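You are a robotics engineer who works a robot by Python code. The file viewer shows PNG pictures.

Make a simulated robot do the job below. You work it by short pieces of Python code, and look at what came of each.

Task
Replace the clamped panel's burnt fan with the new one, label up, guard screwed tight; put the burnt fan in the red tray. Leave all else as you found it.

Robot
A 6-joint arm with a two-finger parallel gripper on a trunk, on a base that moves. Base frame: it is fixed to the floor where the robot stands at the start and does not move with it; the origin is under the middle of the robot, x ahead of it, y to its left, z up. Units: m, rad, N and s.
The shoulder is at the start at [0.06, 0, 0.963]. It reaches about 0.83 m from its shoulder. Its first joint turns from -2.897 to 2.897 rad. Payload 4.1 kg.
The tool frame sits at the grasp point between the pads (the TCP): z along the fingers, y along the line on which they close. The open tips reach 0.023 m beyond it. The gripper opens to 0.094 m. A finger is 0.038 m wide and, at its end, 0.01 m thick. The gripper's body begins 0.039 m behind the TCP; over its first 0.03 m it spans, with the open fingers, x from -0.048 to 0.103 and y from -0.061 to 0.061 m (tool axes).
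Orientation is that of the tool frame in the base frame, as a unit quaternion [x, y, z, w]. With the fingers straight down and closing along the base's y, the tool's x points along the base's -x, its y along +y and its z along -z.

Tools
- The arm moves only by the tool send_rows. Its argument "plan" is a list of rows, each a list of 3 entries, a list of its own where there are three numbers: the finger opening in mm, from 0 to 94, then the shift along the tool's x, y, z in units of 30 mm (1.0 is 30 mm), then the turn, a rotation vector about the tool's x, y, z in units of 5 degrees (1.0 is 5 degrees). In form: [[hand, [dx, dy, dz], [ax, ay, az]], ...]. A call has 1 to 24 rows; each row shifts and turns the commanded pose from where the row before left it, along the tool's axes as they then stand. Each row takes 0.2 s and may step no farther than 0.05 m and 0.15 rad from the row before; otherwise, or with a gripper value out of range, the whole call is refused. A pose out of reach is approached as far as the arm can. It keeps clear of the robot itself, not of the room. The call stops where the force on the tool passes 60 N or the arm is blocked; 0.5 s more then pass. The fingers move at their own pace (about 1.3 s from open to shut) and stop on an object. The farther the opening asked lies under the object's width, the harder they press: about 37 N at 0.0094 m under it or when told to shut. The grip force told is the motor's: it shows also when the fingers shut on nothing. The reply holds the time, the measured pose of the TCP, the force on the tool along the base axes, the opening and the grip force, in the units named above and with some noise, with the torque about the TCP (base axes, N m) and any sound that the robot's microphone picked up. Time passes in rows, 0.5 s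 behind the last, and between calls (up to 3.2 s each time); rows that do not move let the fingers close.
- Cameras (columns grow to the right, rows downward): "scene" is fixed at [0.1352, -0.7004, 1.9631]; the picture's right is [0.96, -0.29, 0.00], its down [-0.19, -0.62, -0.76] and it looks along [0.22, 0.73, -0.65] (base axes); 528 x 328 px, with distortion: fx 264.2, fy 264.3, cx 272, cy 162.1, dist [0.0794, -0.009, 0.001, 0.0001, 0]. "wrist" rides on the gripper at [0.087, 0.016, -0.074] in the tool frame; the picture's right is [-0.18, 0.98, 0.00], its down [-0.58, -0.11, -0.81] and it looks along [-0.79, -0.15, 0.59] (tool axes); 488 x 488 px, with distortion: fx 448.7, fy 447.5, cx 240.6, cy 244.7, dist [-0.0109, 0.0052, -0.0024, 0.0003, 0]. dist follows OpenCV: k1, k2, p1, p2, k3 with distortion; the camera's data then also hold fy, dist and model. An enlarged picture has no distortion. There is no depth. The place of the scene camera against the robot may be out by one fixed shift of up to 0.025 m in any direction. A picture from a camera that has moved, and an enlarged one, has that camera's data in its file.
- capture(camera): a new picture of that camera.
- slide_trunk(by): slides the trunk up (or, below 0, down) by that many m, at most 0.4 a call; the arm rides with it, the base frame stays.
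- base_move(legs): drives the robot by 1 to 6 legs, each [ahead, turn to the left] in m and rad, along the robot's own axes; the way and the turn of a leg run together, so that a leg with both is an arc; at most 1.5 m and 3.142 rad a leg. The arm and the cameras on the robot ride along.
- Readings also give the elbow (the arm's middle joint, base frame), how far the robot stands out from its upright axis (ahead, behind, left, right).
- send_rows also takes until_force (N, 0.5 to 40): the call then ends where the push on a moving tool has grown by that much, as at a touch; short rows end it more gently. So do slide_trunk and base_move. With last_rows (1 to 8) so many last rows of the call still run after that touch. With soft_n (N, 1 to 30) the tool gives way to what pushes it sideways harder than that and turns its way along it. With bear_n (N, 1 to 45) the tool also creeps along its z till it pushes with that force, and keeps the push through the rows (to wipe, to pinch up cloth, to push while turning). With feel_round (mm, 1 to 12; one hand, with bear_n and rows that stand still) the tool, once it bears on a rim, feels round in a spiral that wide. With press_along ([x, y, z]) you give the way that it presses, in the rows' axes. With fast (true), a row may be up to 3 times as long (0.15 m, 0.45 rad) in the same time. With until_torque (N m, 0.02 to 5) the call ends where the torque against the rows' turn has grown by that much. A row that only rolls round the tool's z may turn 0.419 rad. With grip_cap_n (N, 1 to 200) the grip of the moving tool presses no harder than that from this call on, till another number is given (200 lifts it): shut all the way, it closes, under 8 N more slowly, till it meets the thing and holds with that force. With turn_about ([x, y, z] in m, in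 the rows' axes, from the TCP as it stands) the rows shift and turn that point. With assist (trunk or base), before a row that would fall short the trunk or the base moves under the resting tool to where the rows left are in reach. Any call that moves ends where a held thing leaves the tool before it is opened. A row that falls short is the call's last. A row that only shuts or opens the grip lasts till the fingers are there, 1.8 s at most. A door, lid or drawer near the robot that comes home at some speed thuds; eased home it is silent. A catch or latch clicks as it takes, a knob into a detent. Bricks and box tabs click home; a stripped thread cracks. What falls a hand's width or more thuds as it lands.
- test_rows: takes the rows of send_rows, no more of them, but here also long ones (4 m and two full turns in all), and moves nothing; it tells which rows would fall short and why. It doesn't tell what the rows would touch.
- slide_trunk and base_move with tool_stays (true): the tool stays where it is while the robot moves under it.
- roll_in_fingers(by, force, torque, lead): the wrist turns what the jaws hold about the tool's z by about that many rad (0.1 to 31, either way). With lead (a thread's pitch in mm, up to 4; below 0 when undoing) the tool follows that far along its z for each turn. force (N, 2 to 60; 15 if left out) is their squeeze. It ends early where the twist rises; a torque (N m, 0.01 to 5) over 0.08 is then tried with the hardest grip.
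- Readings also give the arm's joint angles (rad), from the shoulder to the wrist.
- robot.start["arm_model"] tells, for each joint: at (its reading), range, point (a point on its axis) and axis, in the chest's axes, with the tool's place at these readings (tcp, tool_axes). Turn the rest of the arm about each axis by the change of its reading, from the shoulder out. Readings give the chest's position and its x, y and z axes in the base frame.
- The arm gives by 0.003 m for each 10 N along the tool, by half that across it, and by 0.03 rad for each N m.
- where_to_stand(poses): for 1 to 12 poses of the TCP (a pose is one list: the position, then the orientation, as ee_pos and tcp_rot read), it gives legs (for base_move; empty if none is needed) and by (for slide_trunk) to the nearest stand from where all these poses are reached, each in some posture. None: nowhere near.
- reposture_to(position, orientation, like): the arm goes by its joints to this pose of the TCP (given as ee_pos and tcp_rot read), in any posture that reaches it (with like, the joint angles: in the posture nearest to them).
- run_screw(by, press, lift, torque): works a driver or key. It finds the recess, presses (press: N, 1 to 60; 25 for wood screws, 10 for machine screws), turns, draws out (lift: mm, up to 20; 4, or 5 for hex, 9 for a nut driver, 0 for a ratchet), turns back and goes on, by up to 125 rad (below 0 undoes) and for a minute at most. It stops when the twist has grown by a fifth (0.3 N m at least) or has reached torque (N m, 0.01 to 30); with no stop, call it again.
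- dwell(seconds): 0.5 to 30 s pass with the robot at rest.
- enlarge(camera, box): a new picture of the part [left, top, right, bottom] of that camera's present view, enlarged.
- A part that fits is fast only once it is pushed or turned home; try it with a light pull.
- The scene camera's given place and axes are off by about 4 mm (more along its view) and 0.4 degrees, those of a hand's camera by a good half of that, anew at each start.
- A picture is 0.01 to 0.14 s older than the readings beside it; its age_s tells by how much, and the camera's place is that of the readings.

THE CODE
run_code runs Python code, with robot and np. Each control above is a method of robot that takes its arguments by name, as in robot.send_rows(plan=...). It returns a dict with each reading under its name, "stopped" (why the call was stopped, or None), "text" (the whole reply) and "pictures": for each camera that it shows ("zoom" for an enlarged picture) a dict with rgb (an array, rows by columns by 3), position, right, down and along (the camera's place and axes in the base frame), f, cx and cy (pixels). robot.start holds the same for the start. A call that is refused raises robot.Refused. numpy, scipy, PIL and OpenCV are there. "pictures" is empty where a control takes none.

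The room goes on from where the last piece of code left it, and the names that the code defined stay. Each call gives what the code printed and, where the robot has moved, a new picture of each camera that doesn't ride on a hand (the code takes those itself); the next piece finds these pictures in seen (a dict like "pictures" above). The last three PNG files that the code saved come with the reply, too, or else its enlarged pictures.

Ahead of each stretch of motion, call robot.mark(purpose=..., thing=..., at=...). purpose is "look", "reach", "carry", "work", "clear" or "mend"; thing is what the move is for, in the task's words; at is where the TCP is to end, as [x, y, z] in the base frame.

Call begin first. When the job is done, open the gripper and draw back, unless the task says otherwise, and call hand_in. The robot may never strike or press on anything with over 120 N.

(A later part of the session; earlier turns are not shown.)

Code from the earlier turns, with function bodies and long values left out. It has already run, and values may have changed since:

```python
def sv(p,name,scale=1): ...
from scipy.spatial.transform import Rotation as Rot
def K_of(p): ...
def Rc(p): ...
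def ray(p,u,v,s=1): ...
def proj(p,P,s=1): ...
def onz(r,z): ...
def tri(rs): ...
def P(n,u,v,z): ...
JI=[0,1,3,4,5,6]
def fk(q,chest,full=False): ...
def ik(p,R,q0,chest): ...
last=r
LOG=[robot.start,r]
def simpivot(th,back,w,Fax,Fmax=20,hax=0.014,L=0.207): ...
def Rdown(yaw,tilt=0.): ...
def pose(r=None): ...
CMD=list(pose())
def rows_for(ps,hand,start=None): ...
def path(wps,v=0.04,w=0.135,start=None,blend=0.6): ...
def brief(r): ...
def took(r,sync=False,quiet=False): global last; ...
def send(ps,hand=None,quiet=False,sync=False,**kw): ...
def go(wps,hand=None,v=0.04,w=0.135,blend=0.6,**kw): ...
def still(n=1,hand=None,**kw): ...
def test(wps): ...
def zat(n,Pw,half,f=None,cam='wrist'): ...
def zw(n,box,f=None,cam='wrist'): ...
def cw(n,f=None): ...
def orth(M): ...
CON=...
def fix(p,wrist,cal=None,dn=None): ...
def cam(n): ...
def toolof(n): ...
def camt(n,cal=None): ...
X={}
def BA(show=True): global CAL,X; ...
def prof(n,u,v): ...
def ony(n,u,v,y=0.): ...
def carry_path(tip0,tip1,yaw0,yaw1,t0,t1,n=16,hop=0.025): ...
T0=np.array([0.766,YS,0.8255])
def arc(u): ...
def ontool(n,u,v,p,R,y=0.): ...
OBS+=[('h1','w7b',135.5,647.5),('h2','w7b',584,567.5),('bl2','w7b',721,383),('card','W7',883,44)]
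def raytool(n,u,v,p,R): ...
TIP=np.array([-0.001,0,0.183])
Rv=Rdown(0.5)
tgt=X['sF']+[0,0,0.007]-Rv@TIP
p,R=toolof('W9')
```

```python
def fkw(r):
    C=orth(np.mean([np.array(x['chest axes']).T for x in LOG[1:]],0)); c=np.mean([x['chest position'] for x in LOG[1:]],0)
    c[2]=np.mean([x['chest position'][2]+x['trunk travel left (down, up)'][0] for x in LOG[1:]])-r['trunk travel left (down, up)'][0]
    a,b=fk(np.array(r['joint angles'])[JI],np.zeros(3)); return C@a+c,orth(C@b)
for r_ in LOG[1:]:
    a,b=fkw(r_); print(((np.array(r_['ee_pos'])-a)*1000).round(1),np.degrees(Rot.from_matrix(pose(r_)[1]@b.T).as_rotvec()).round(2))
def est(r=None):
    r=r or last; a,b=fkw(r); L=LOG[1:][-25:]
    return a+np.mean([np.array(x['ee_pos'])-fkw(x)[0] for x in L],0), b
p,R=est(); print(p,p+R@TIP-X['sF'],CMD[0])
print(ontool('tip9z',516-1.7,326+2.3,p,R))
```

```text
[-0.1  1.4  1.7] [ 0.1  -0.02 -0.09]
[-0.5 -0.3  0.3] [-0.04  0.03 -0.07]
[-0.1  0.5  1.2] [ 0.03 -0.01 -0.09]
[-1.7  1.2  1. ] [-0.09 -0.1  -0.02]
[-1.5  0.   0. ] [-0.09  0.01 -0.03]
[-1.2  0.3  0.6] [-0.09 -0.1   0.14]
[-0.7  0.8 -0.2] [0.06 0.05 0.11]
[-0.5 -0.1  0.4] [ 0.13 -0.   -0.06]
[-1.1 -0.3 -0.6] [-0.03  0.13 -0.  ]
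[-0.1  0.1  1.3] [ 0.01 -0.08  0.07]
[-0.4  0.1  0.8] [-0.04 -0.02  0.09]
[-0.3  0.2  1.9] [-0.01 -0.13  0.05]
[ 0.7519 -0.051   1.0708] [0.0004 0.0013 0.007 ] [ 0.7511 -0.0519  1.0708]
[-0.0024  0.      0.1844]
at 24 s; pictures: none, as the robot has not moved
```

```python
TIP=np.array([-0.002,-0.0003,0.184])
robot.mark(purpose='work',thing='guard screw',at=(CMD[0]+[-0.0015,-0.0005,-0.008]).round(4).tolist())
r=go([(CMD[0]+[-0.0015,-0.0005,-0.0015],Rv)])
zat('tip10z',X['sF']+[0,0,0.005],5,'a.png','scene')
r=robot.run_screw(by=-25,press=10,lift=4); took(r,True); print(r['text'])
cw('W11','b.png'); zat('tip11z',X['sF']+[0,0,0.005],5,'c.png','scene')
```

```text
{'ee_pos': [0.752, -0.051, 1.0686], 'force': [-0.2, -0.2, -0.4], 'moment': [-0.04, -0.01, 0.0], 'grip_width': 0.0312, 'gripper_force': 35.1, 'joint angles': [0.127, 0.031, 0.0, 1.73, 0.002, 1.379, -0.143]} stopped: None
   > joints allow a turn about the tool's z of: [3.142, -2.793]
   err mm [ 2.4  1.4 -0.7] deg [0.11 0.   0.07]
{'ee_pos': [0.7526, -0.0511, 1.068], 'force': [-0.7, 0.2, -0.8], 'moment': [-0.01, -0.03, -0.01], 'grip_width': 0.0312, 'gripper_force': 35.2, 'joint angles': [0.119, 0.033, 0.0, 1.73, -0.014, 1.374, -2.063]} stopped: None
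   > turned: -14.853
clock: 85.0
ee_pos: [0.7526, -0.0511, 1.068]
tcp_rot: [0.825, -0.565, 0.005, 0.005]
force: [-0.7, 0.2, -0.8]
moment: [-0.01, -0.03, -0.01]
grip_width: 0.0312
gripper_force: 35.2
joint angles: [0.119, 0.033, 0.0, 1.73, -0.014, 1.374, -2.063]
elbow: [0.4169, -0.0072, 1.2743]
trunk travel left (down, up): [-0.393, 0.197]
robot x, y, heading: [0.3102, 0.0006, -0.007]
stands out: [0.497, 0.255, 0.276, 0.268]
chest position: [0.3111, -0.0013, 0.9628]
chest axes: [[1.0, -0.0064, 0.0001], [0.0064, 1.0, 0.0], [-0.0001, 0.0001, 1.0]]
turned: -14.853
at 85 s; pictures: scene, a.png, b.png, c.png
```

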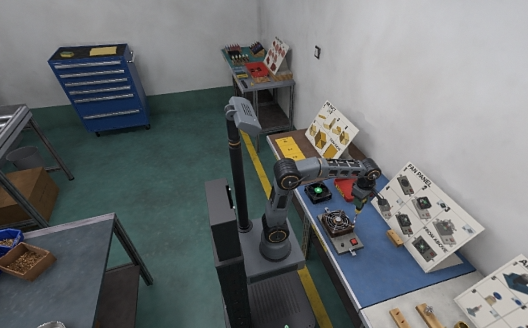

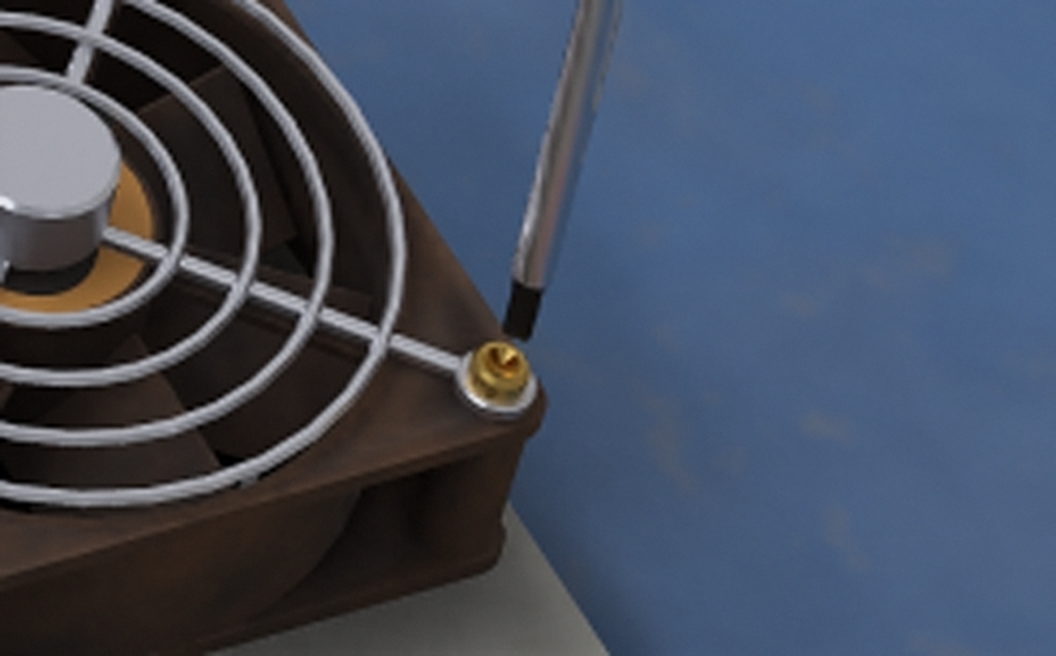

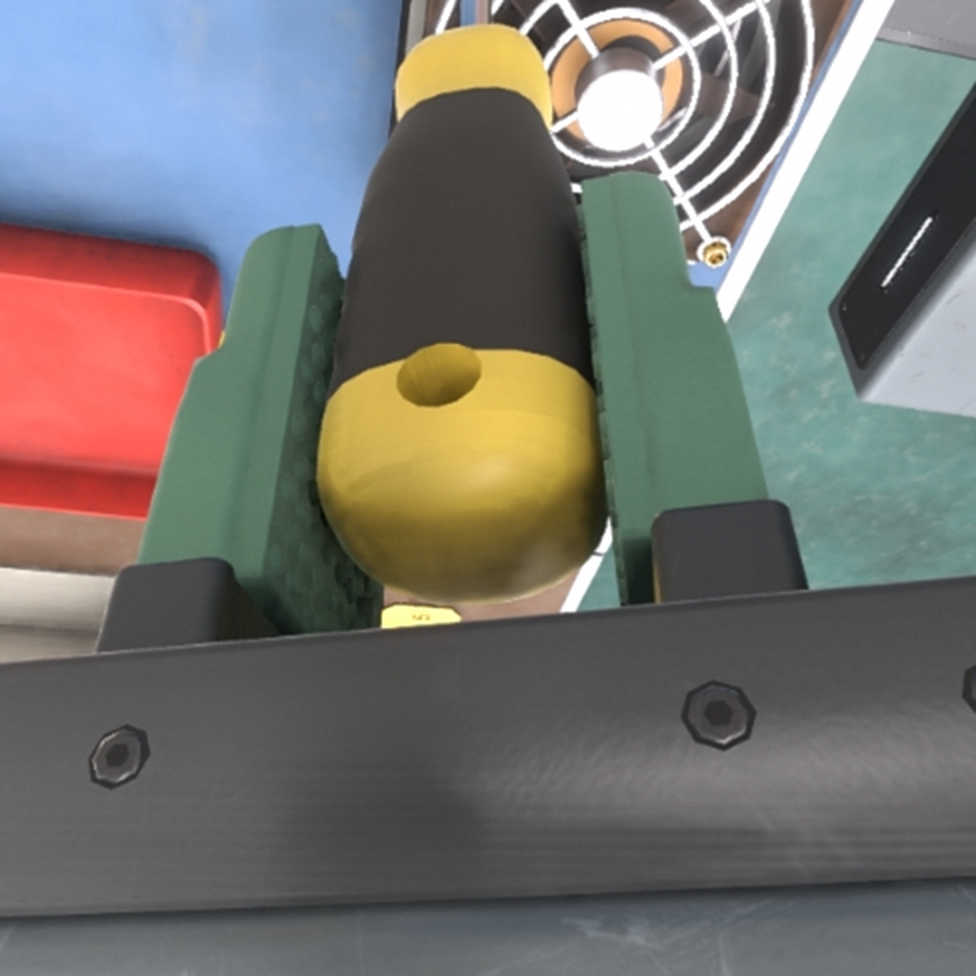

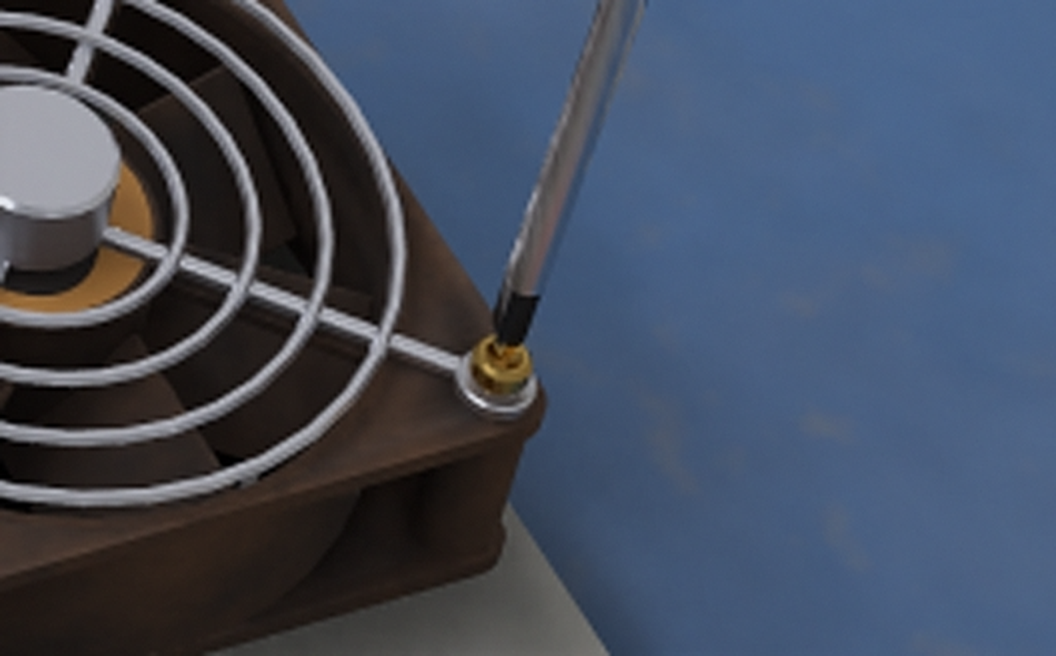

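```python
zat('w11n',X['sN'],22,'b.png'); zat('w11k',X['knob'],40,'a.png')
r=robot.run_screw(by=-15,press=10,lift=4); took(r,True); print(r['tcp_rot'])
zat('tip12z',X['sF']+[0,0,0.005],5,'c.png','scene')
```

```text
{'ee_pos': [0.7524, -0.0518, 1.0652], 'force': [-0.1, 0.6, -1.6], 'moment': [0.01, -0.02, 0.01], 'grip_width': 0.0312, 'gripper_force': 35.6, 'joint angles': [0.119, 0.04, 0.0, 1.73, -0.01, 1.382, -0.778]} stopped: None
   > turned: -14.975
[-0.321, 0.947, -0.003, -0.007]
at 132 s; pictures: scene, b.png, a.png, c.png
```

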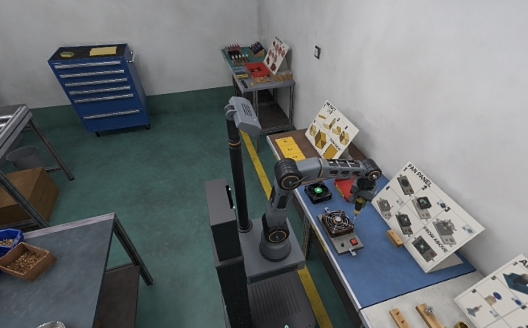

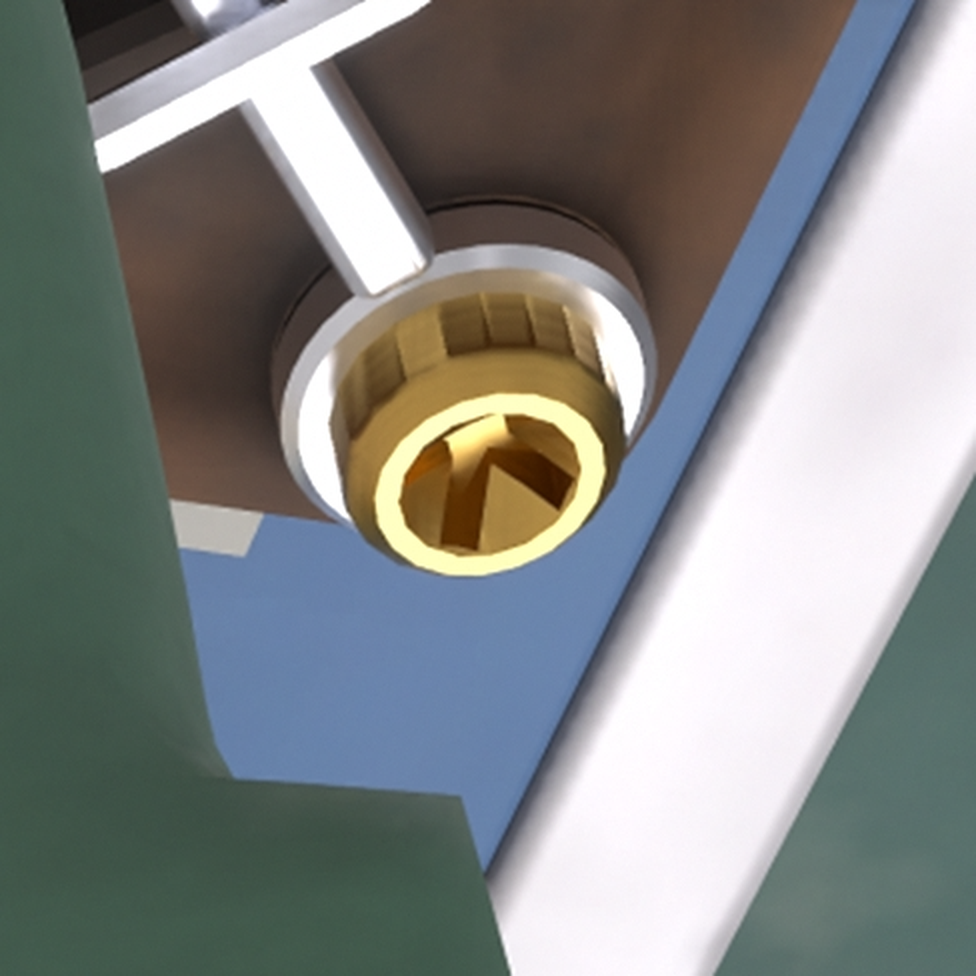

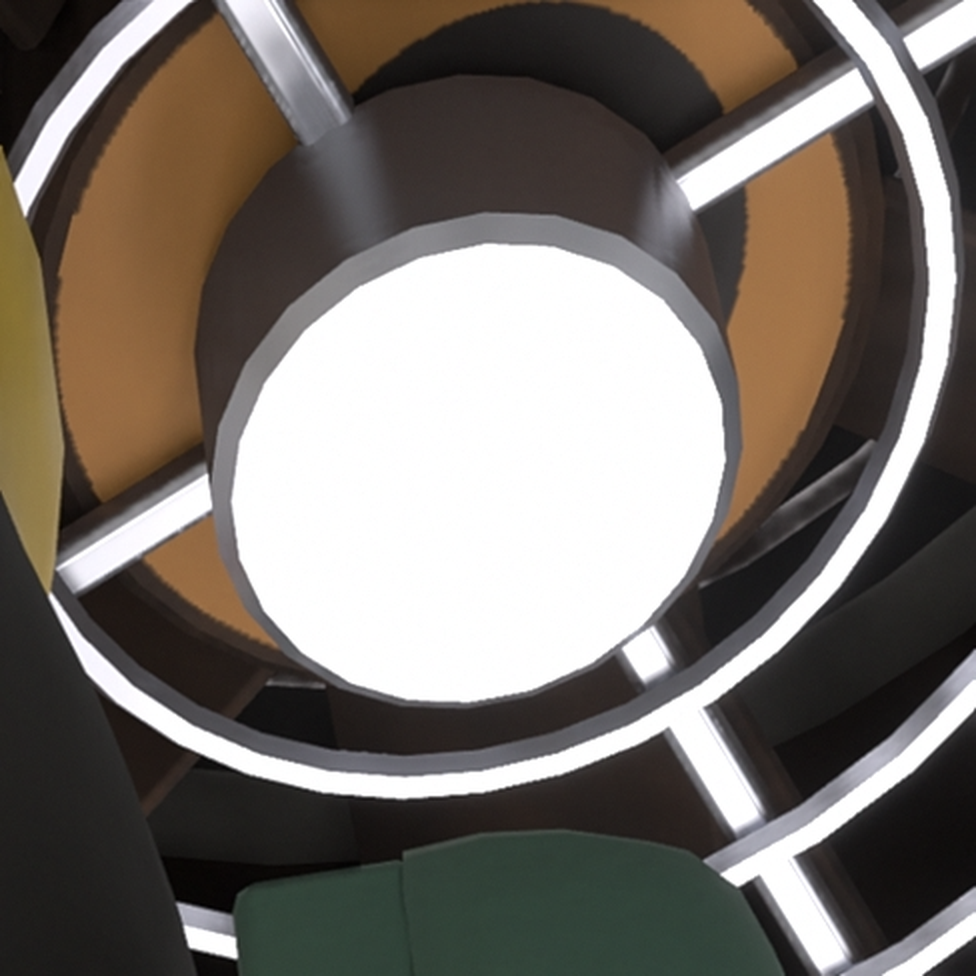

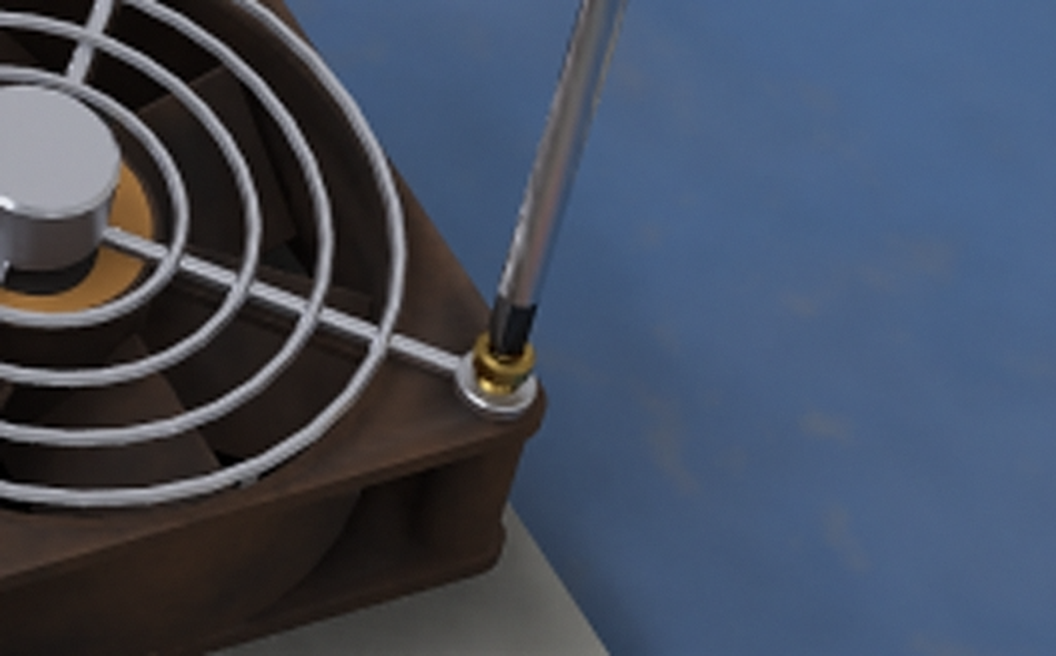

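```python
OBS+=[('sN','w11n',490,484),('knob','w11k',478,473),('pC','w11n',247,556)]
BA(False); print({k:X[k] for k in ('sF','sN','knob','eA','tc')})
p,R=est(); print('tip in recess',p+R@TIP-X['sF'], R.T@(X['sF']-p))
CMD[:]=est()
Rv=Rdown(30)
tgt=X['sN']+[0,0,0.006]-Rv@TIP
robot.mark(purpose='carry',thing='screwdriver',at=tgt.round(4).tolist())
r=go([(CMD[0]+[0,0,0.012],CMD[1]),(CMD[0]+[-0.015,0.015,0.024],CMD[1]),(tgt+[0.02,-0.02,0.018],Rv),(tgt,Rv)],v=0.02,blend=0.3)
zat('tip13z',X['sN']+[0,0,0.005],5,'c.png','scene')
p,R=est(); print(p+R@TIP-X['sN'],proj(cam('tip13z'),[p+R@TIP,X['sN']],2))
```

```text
cost 22.395103277131177 76 cal [ -1.6704   0.5405   2.601   -1.7684  -1.7661   1.0196   8.9416 -11.9879  -4.0935  10.8742   4.0454   1.3803] sd [0.3724 0.2104 0.5567 1.2197 1.2854 1.0645 3.0618 3.0744 3.7209 2.4066 2.6025 1.5286] [-0.1488  0.5593 -0.0335]
{0: array([ 0.2, -0.1,  0.5]), 1: array([-0. ,  0.5,  0.5]), 2: array([-0.3, -0.1, -0.1]), 3: array([ 0.2, -0.5, -0.6]), 5: array([-0.5,  0.1, -0.1]), 9: array([ 0.2, -0.1,  0.1]), 14: array([ 0.2,  0.2, -0.3])}
bad []
{'sF': array([ 0.752 , -0.0519,  0.8808]), 'sN': array([0.6459, 0.0522, 0.8808]), 'knob': array([0.6991, 0.0001, 0.8892]), 'eA': array([ 0.6469, -0.0529,  0.8761]), 'tc': array([ 0.6142, -0.3693,  0.8193])}
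tip in recess [-0.0007  0.0003  0.0009] [-0.0024 -0.0009  0.1849]
{'ee_pos': [0.6442, 0.0518, 1.0692], 'force': [-0.3, 0.5, -0.9], 'moment': [0.06, 0.0, 0.01], 'grip_width': 0.0312, 'gripper_force': 34.9, 'joint angles': [-0.201, -0.305, 0.0, 2.058, -0.003, 1.388, -0.33]} stopped: None
   > joints allow a turn about the tool's z of: [3.316, -2.618]
   err mm [ 0.2  0.3 -1.6] deg [-0.19 -0.17  0.13]
[0.0005 0.0001 0.0048] [[508.6881 342.8793]
 [502.4875 363.734 ]]
at 134 s; pictures: scene, c.png
```

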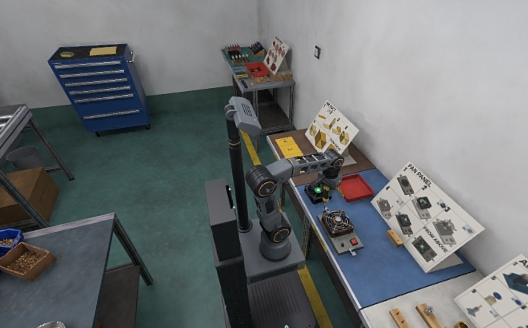

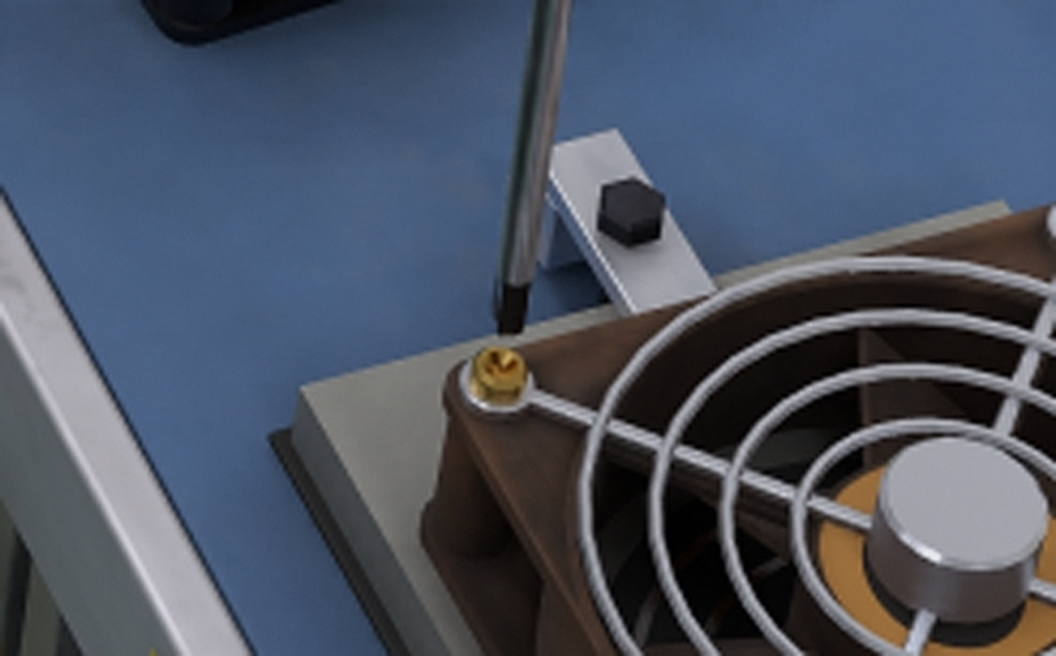

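```python
robot.mark(purpose='work',thing='guard screw',at=(tgt+[0,0,-0.006]).round(4).tolist())
r=robot.run_screw(by=-30,press=10,lift=4); took(r,True); print(r['tcp_rot'])
zat('tip14z',X['sN']+[0,0,0.005],5,'c.png','scene'); cw('W14','b.png')
p,R=est(); print(p+R@TIP-X['sN'])
```

```text
{'ee_pos': [0.6464, 0.0522, 1.0676], 'force': [-0.2, 0.1, -0.9], 'moment': [-0.03, -0.01, 0.03], 'grip_width': 0.0312, 'gripper_force': 35.2, 'joint angles': [-0.208, -0.304, 0.0, 2.065, -0.016, 1.37, -2.238]} stopped: None
   > turned: -5.114
[0.94, -0.341, 0.008, 0.004]
[ 0.0015 -0.001   0.0023]
at 199 s; pictures: scene, c.png, b.png
```

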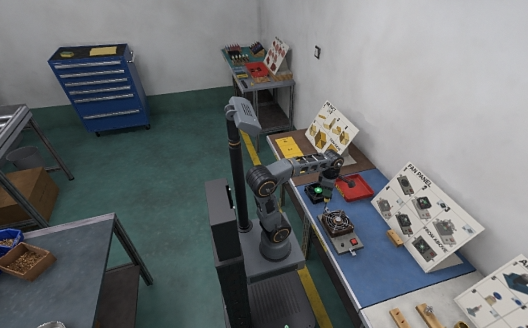

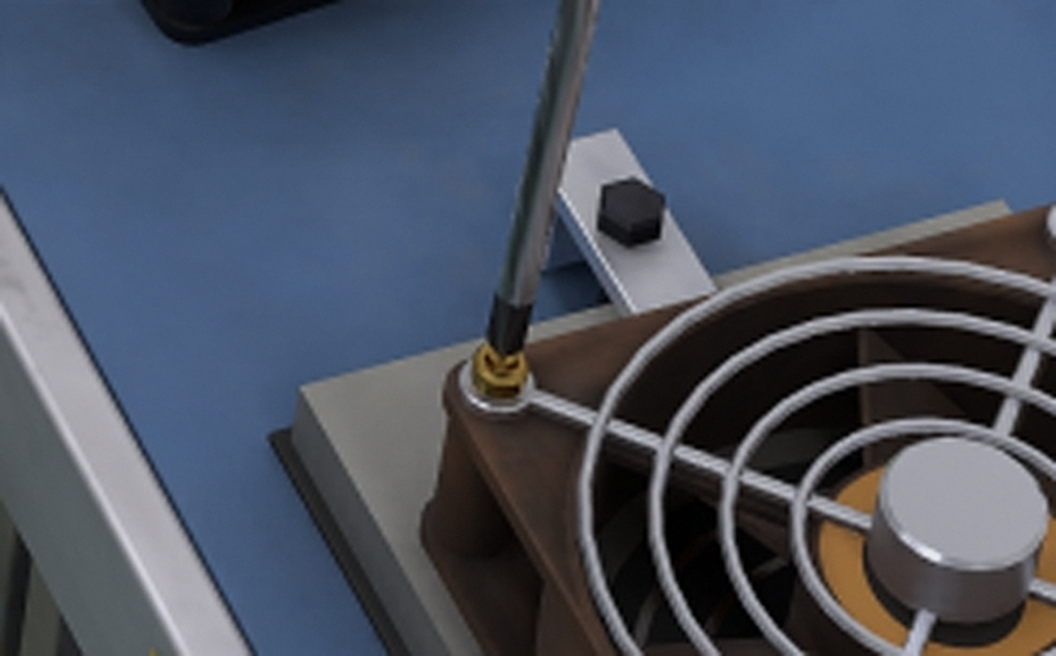

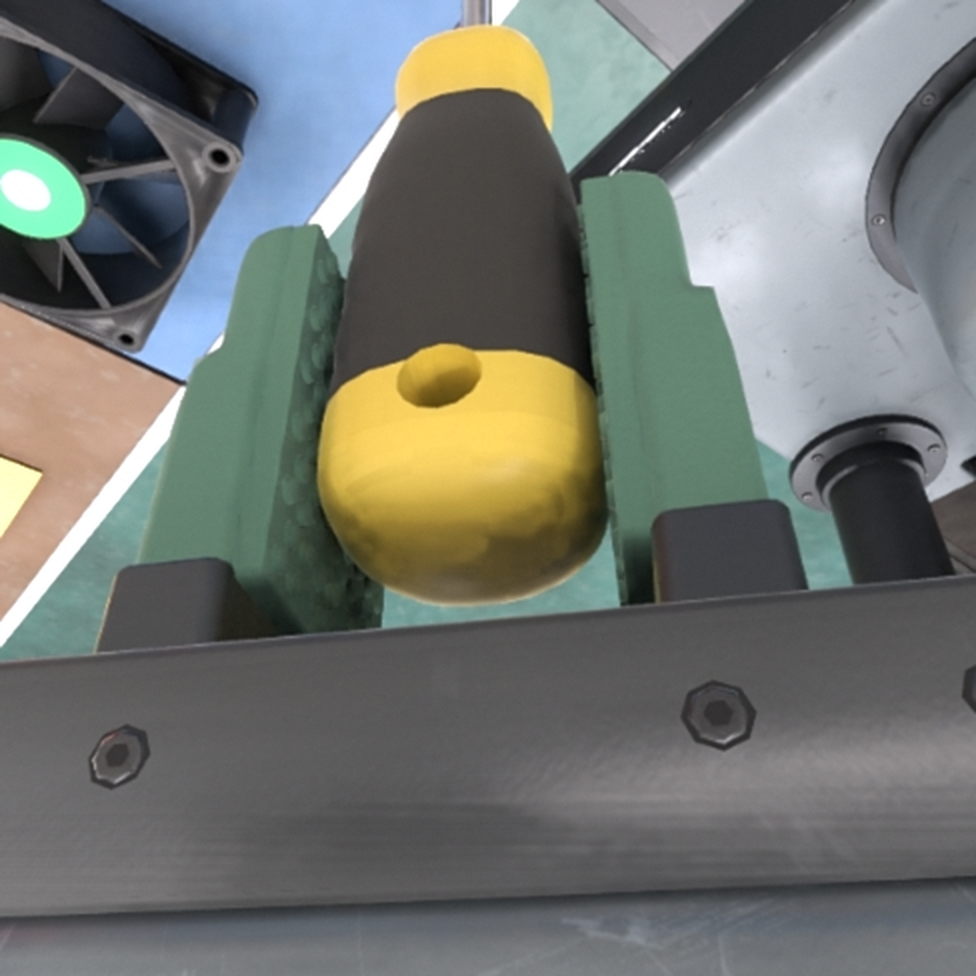

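```python
zw('w14f',[0,10,170,180],'a.png')
r=robot.run_screw(by=-24,press=10,lift=4); took(r,True); print(r['tcp_rot'])
zat('tip15z',X['sN']+[0,0,0.005],5,'c.png','scene'); cw('W15','b.png')
p,R=est(); print(p+R@TIP-X['sN'])
```

```text
{'ee_pos': [0.6466, 0.052, 1.0694], 'force': [-0.2, 0.3, -1.0], 'moment': [-0.02, 0.01, -0.01], 'grip_width': 0.0312, 'gripper_force': 35.4, 'joint angles': [-0.208, -0.297, 0.0, 2.054, -0.016, 1.384, -1.89]} stopped: None
   > turned: -15.935
[0.866, -0.499, 0.006, 0.005]
[ 0.0008 -0.0009  0.004 ]
at 247 s; pictures: scene, a.png, c.png, b.png
```

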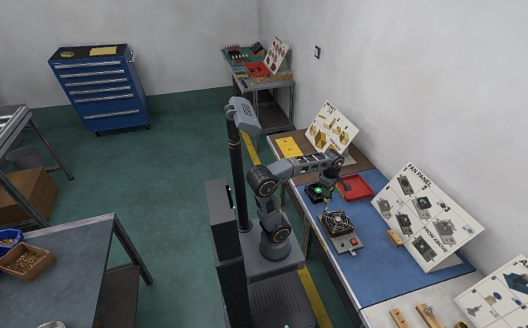

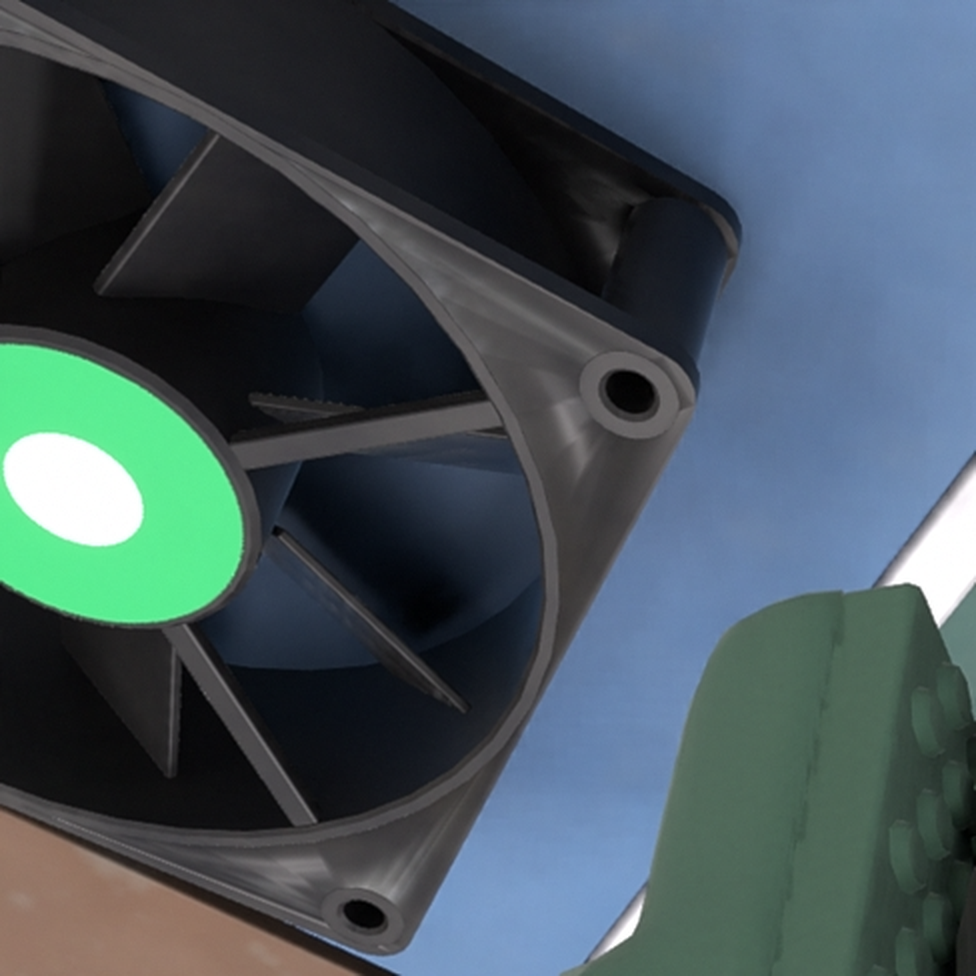

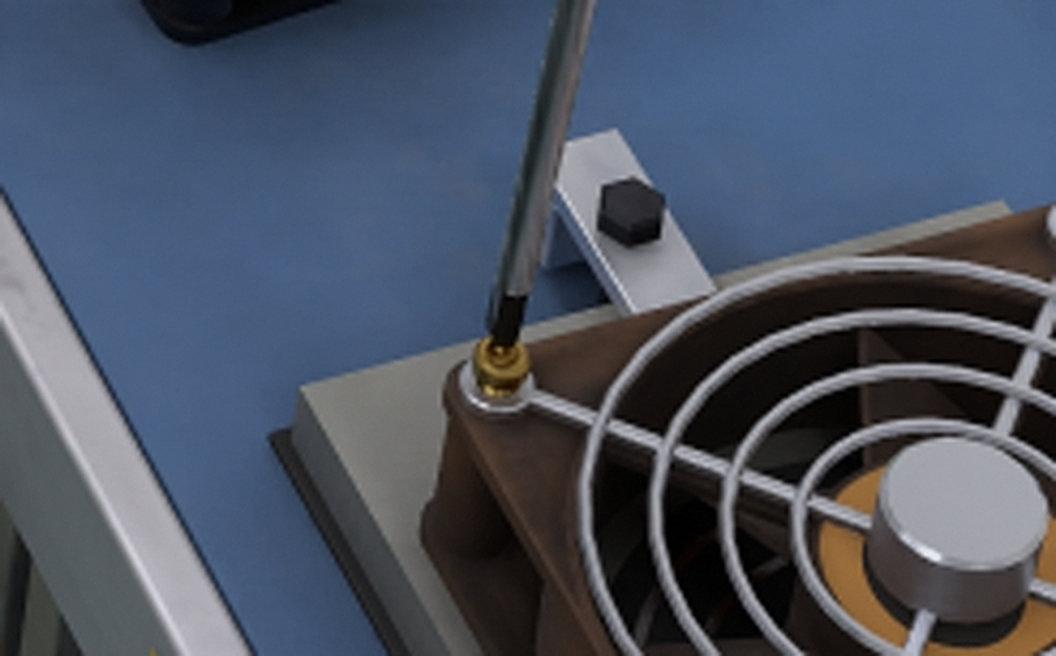

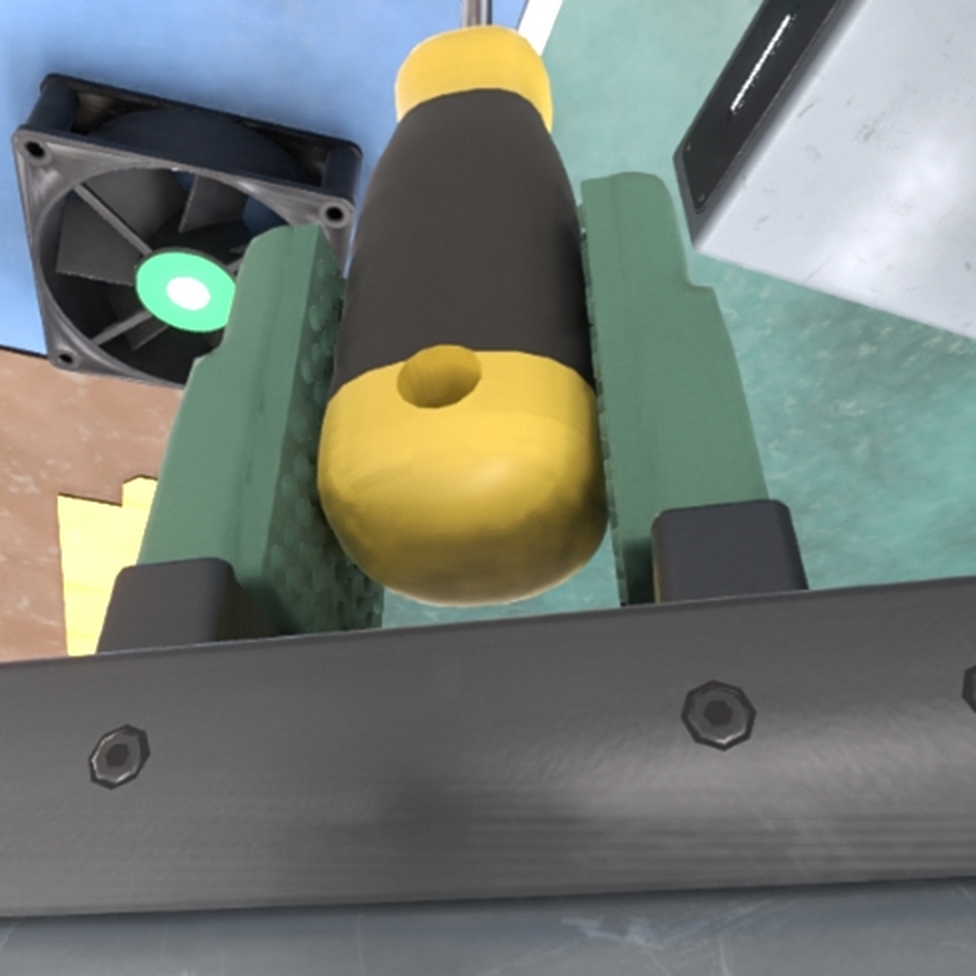

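```python
zw('w15f',[0,25,185,210],'a.png')
r=robot.run_screw(by=-9,press=10,lift=4); took(r,True); print(r['tcp_rot'])
zat('tip16z',X['sN']+[0,0,0.005],5,'c.png','scene'); cw('W16','b.png')
p,R=est(); print(p+R@TIP-X['sN'])
```

```text
{'ee_pos': [0.6464, 0.0523, 1.066], 'force': [-0.8, -0.2, -0.2], 'moment': [0.02, -0.02, -0.02], 'grip_width': 0.0312, 'gripper_force': 35.7, 'joint angles': [-0.208, -0.288, 0.0, 2.053, -0.016, 1.389, -1.086]} stopped: None
   > turned: -8.971
[-0.6, 0.8, -0.005, -0.008]
[ 0.0002 -0.0014  0.0018]
at 277 s; pictures: scene, a.png, c.png, b.png
```

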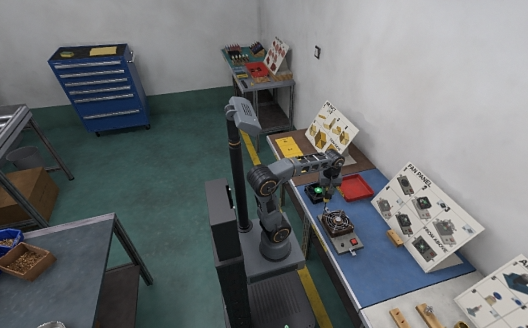

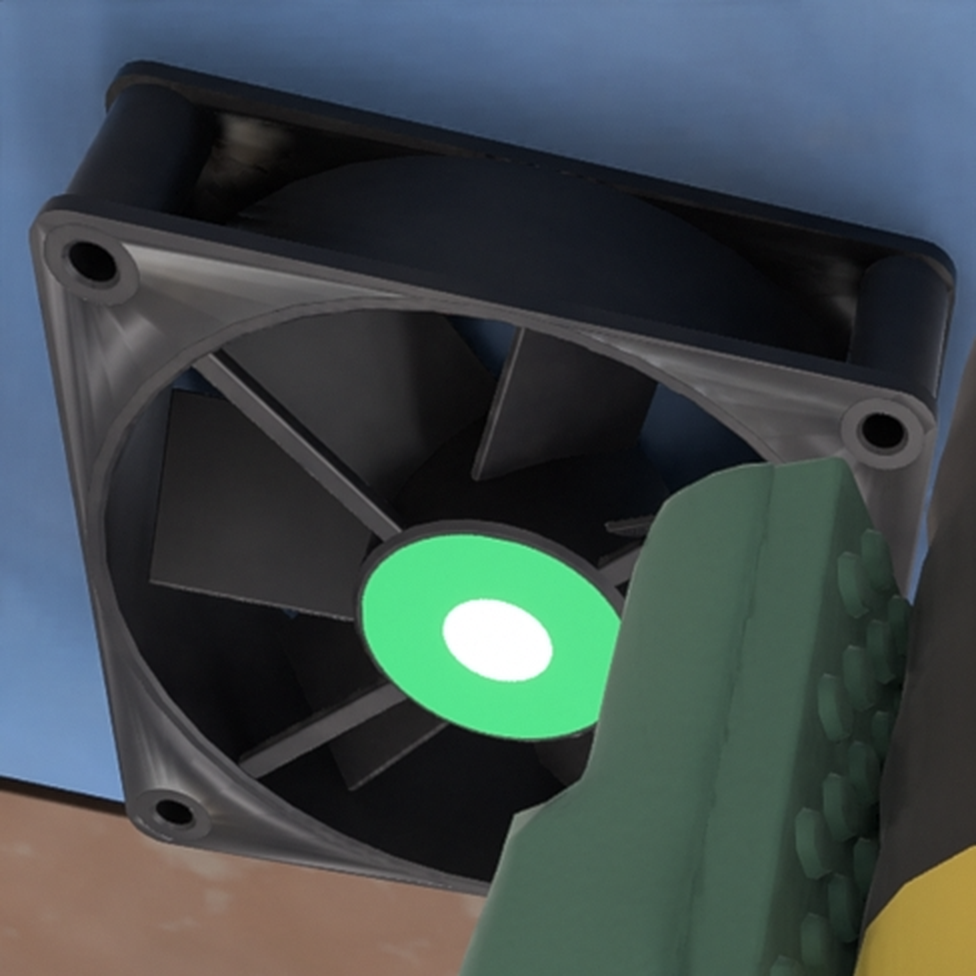

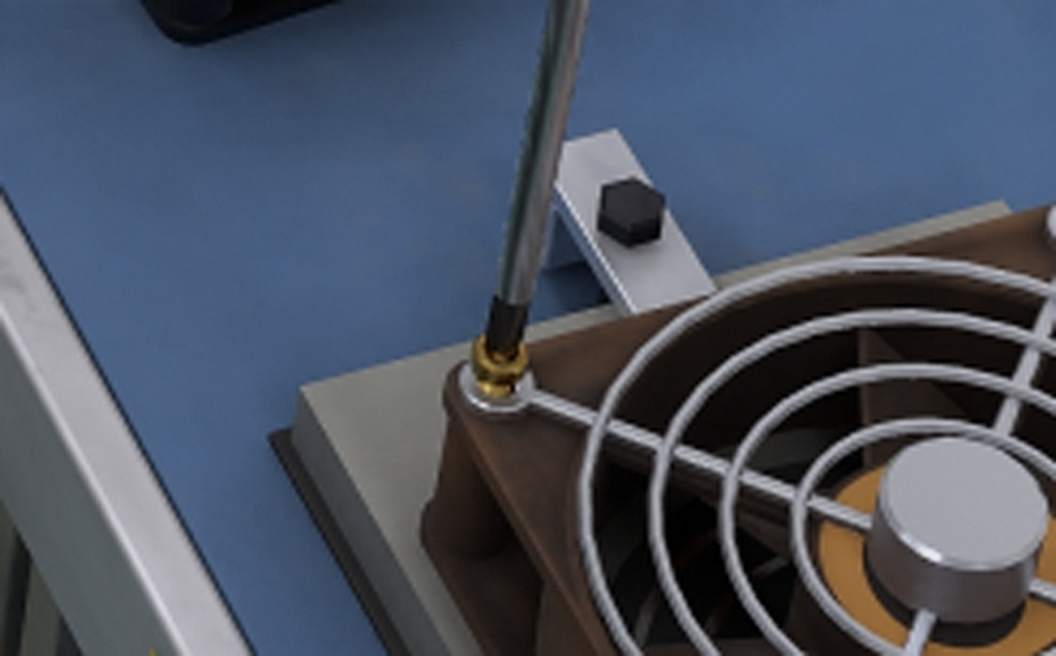

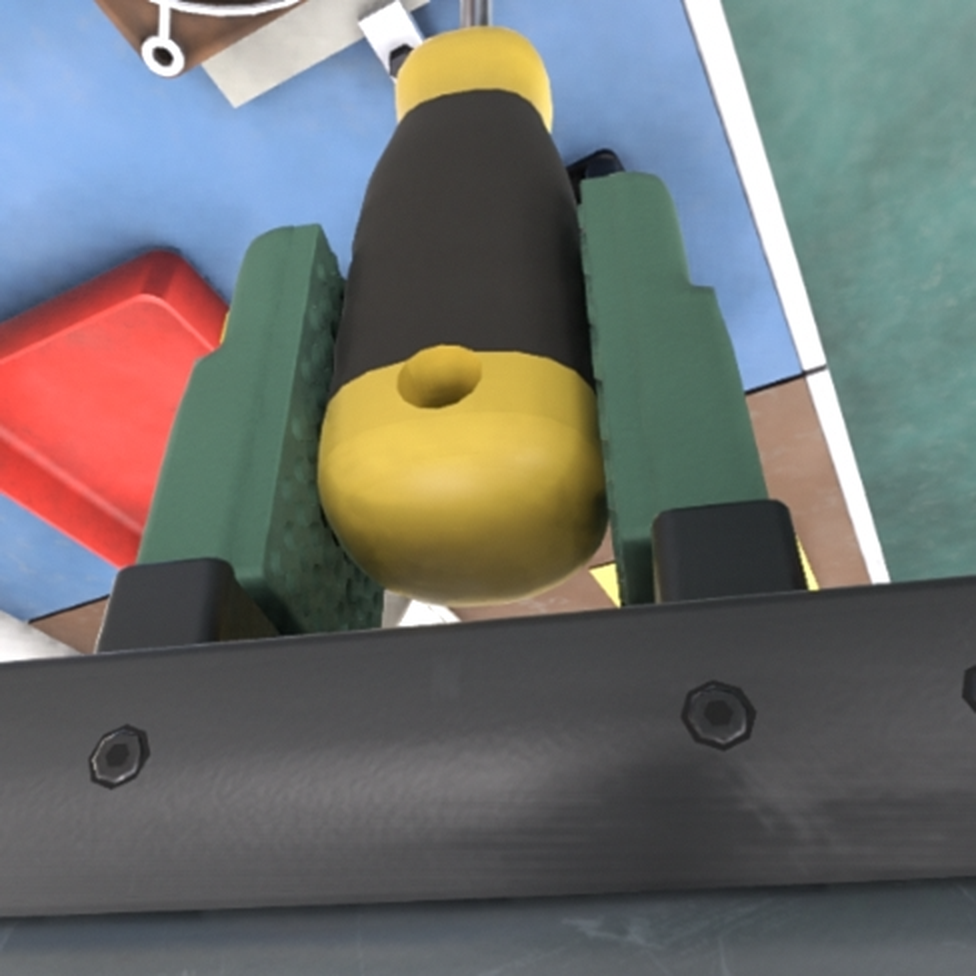

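```python
OBS+=[('n1','w14f',630,394),('n4','w14f',364,914),('nc','w14f',73.5,489),('n1','w15f',883,432),('n2','w15f',93,262),('n3','w15f',174,812),('nc','w15f',497.5,640),
      ('n2','new',412,379),('n3','new',288,217),('n4','new',78,282),('nc','new',241,329),('eB','W16',163,56),('pD','W16',235,108)]
CON+=[lambda X:np.array([X['n1'][2]-X[k][2] for k in('n2','n3','n4')])/1e-4,lambda X:(X['n1']+X['n3']-X['n2']-X['n4'])/1e-4,lambda X:((X['n1']+X['n3'])/2-X['nc'])/np.array([1e-4,1e-4,4e-4]),
      lambda X:np.array([np.linalg.norm(X['n1']-X['n3']),np.linalg.norm(X['n2']-X['n4'])])/2e-4-np.linalg.norm(X['eA']-X['eB'])/2e-4]
BA(False); print({k:X[k] for k in ('sF','sN','knob','eA','tc','n1','n2','n3','n4','nc')})
CMD[:]=est()
def tippath(wps,T,**kw):
    ps=path(wps,start=(CMD[0]+CMD[1]@T,CMD[1]),**kw); return [(t-R@T,R) for t,R in ps]
t0=CMD[0]+CMD[1]@TIP; TH=np.array([0.8483,-0.1747,0.8205])
ps=tippath([(t0+[0,0,0.022],CMD[1]),(t0+[0.02,-0.012,0.034],Rdown(76,-3)),([0.80,-0.085,0.905],Rdown(81,-27)),(TH+[0,0,0.004],Rdown(83.1,-45))],TIP,v=0.025,w=0.1,blend=0.4)
PV2=np.array([0.003,0,0.004]); c0=ps[-1][0]+ps[-1][1]@PV2; dh=np.array([np.cos(np.radians(83.1)),np.sin(np.radians(83.1)),0])
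L0=np.linalg.norm(c0-TH-[0,0,0.004]); ph0=np.arcsin((c0[2]-TH[2]-0.004)/L0); ph1=np.arcsin((0.8445-0.004-TH[2])/L0)
def fold(u):
    ph=ph0+(ph1-ph0)*u; R=Rdown(83.1,-45*(1-u**1.3)); return TH+L0*(dh*np.cos(ph)+np.array([0,0,np.sin(ph)]))-R@PV2,R
ps2=[fold(u) for u in np.linspace(0,0.94,17)]
print(robot.test_rows(plan=rows_for((ps+ps2)[::2],0))['text'],len(ps),fold(1)[0],[round(float((p+R@[-.019,0,.023])[2]),4) for p,R in ps2[-3:]])
robot.mark(purpose='carry',thing='screwdriver',at=fold(1)[0].round(4).tolist())
r=send(ps)
if not r['stopped']: r=send(ps2,grip_cap_n=7)
cw('W17','b.png'); zat('s17',[0.85,-0.08,0.83],30,'a.png','scene')
```

```text
cost 32.97895271999868 101 cal [-1.6224  0.5151  2.7297 -1.5662 -2.6291  0.5928  7.2996 -8.4164 -5.7266  8.9773  2.0461  0.6744] sd [0.3373 0.1909 0.518  1.0211 1.1678 1.0214 2.7803 2.4294 3.2646 1.9798 2.2395 1.4204] [-0.1329  0.5292 -0.0339]
{0: array([ 0.3, -0.2,  0.5]), 1: array([0. , 0.5, 0.5]), 2: array([-0.4, -0.3,  0. ]), 3: array([ 0.2, -0.6, -0.6]), 5: array([-0.4,  0.1, -0. ]), 9: array([ 0.2, -0.2,  0.1]), 14: array([ 0.1,  0. , -0.4]), 17: array([-0.3,  0.1, -0.3]), 18: array([0.8, 0.2, 0.4]), 19: array([-0.5,  0.4, -0.2])}
bad []
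{'sF': array([ 0.7519, -0.0521,  0.881 ]), 'sN': array([0.6459, 0.052 , 0.881 ]), 'knob': array([ 0.699 , -0.0002,  0.8895]), 'eA': array([ 0.6468, -0.0531,  0.8764]), 'tc': array([ 0.6142, -0.3689,  0.8199]), 'n1': array([0.6565, 0.1832, 0.8571]), 'n2': array([0.7612, 0.1916, 0.8571]), 'n3': array([0.7529, 0.2964, 0.8571]), 'n4': array([0.6481, 0.288 , 0.8571]), 'nc': array([0.7048, 0.2398, 0.8576])}
every row is in reach 16 [0.8702 0.0059 0.8445] [0.84, 0.8339, 0.8277]
{'ee_pos': [0.8637, -0.0457, 0.9556], 'force': [0.4, -0.3, -1.2], 'moment': [0.05, 0.02, -0.02], 'grip_width': 0.0312, 'gripper_force': 36.0, 'joint angles': [-0.159, 0.571, 0.0, 1.485, -0.757, 1.405, -1.04]} stopped: None
   > joints allow a turn about the tool's z of: [4.014, -1.92]
   err mm [ 0.2  1.2 -0.4] deg [ 0.34 -0.07 -0.01]
{'ee_pos': [0.8702, 0.0068, 0.8525], 'force': [0.7, 0.5, -0.1], 'moment': [-0.08, -0.01, -0.02], 'grip_width': 0.0315, 'gripper_force': 9.3, 'joint angles': [-0.045, 0.606, 0.0, 1.597, -0.073, 0.946, -1.372]} stopped: None
   > joints allow a turn about the tool's z of: [4.363, -1.571]
   err mm [0.1 1.6 0.7] deg [-0.02 -0.12  0.26]
at 285 s; pictures: scene, b.png, a.png
```

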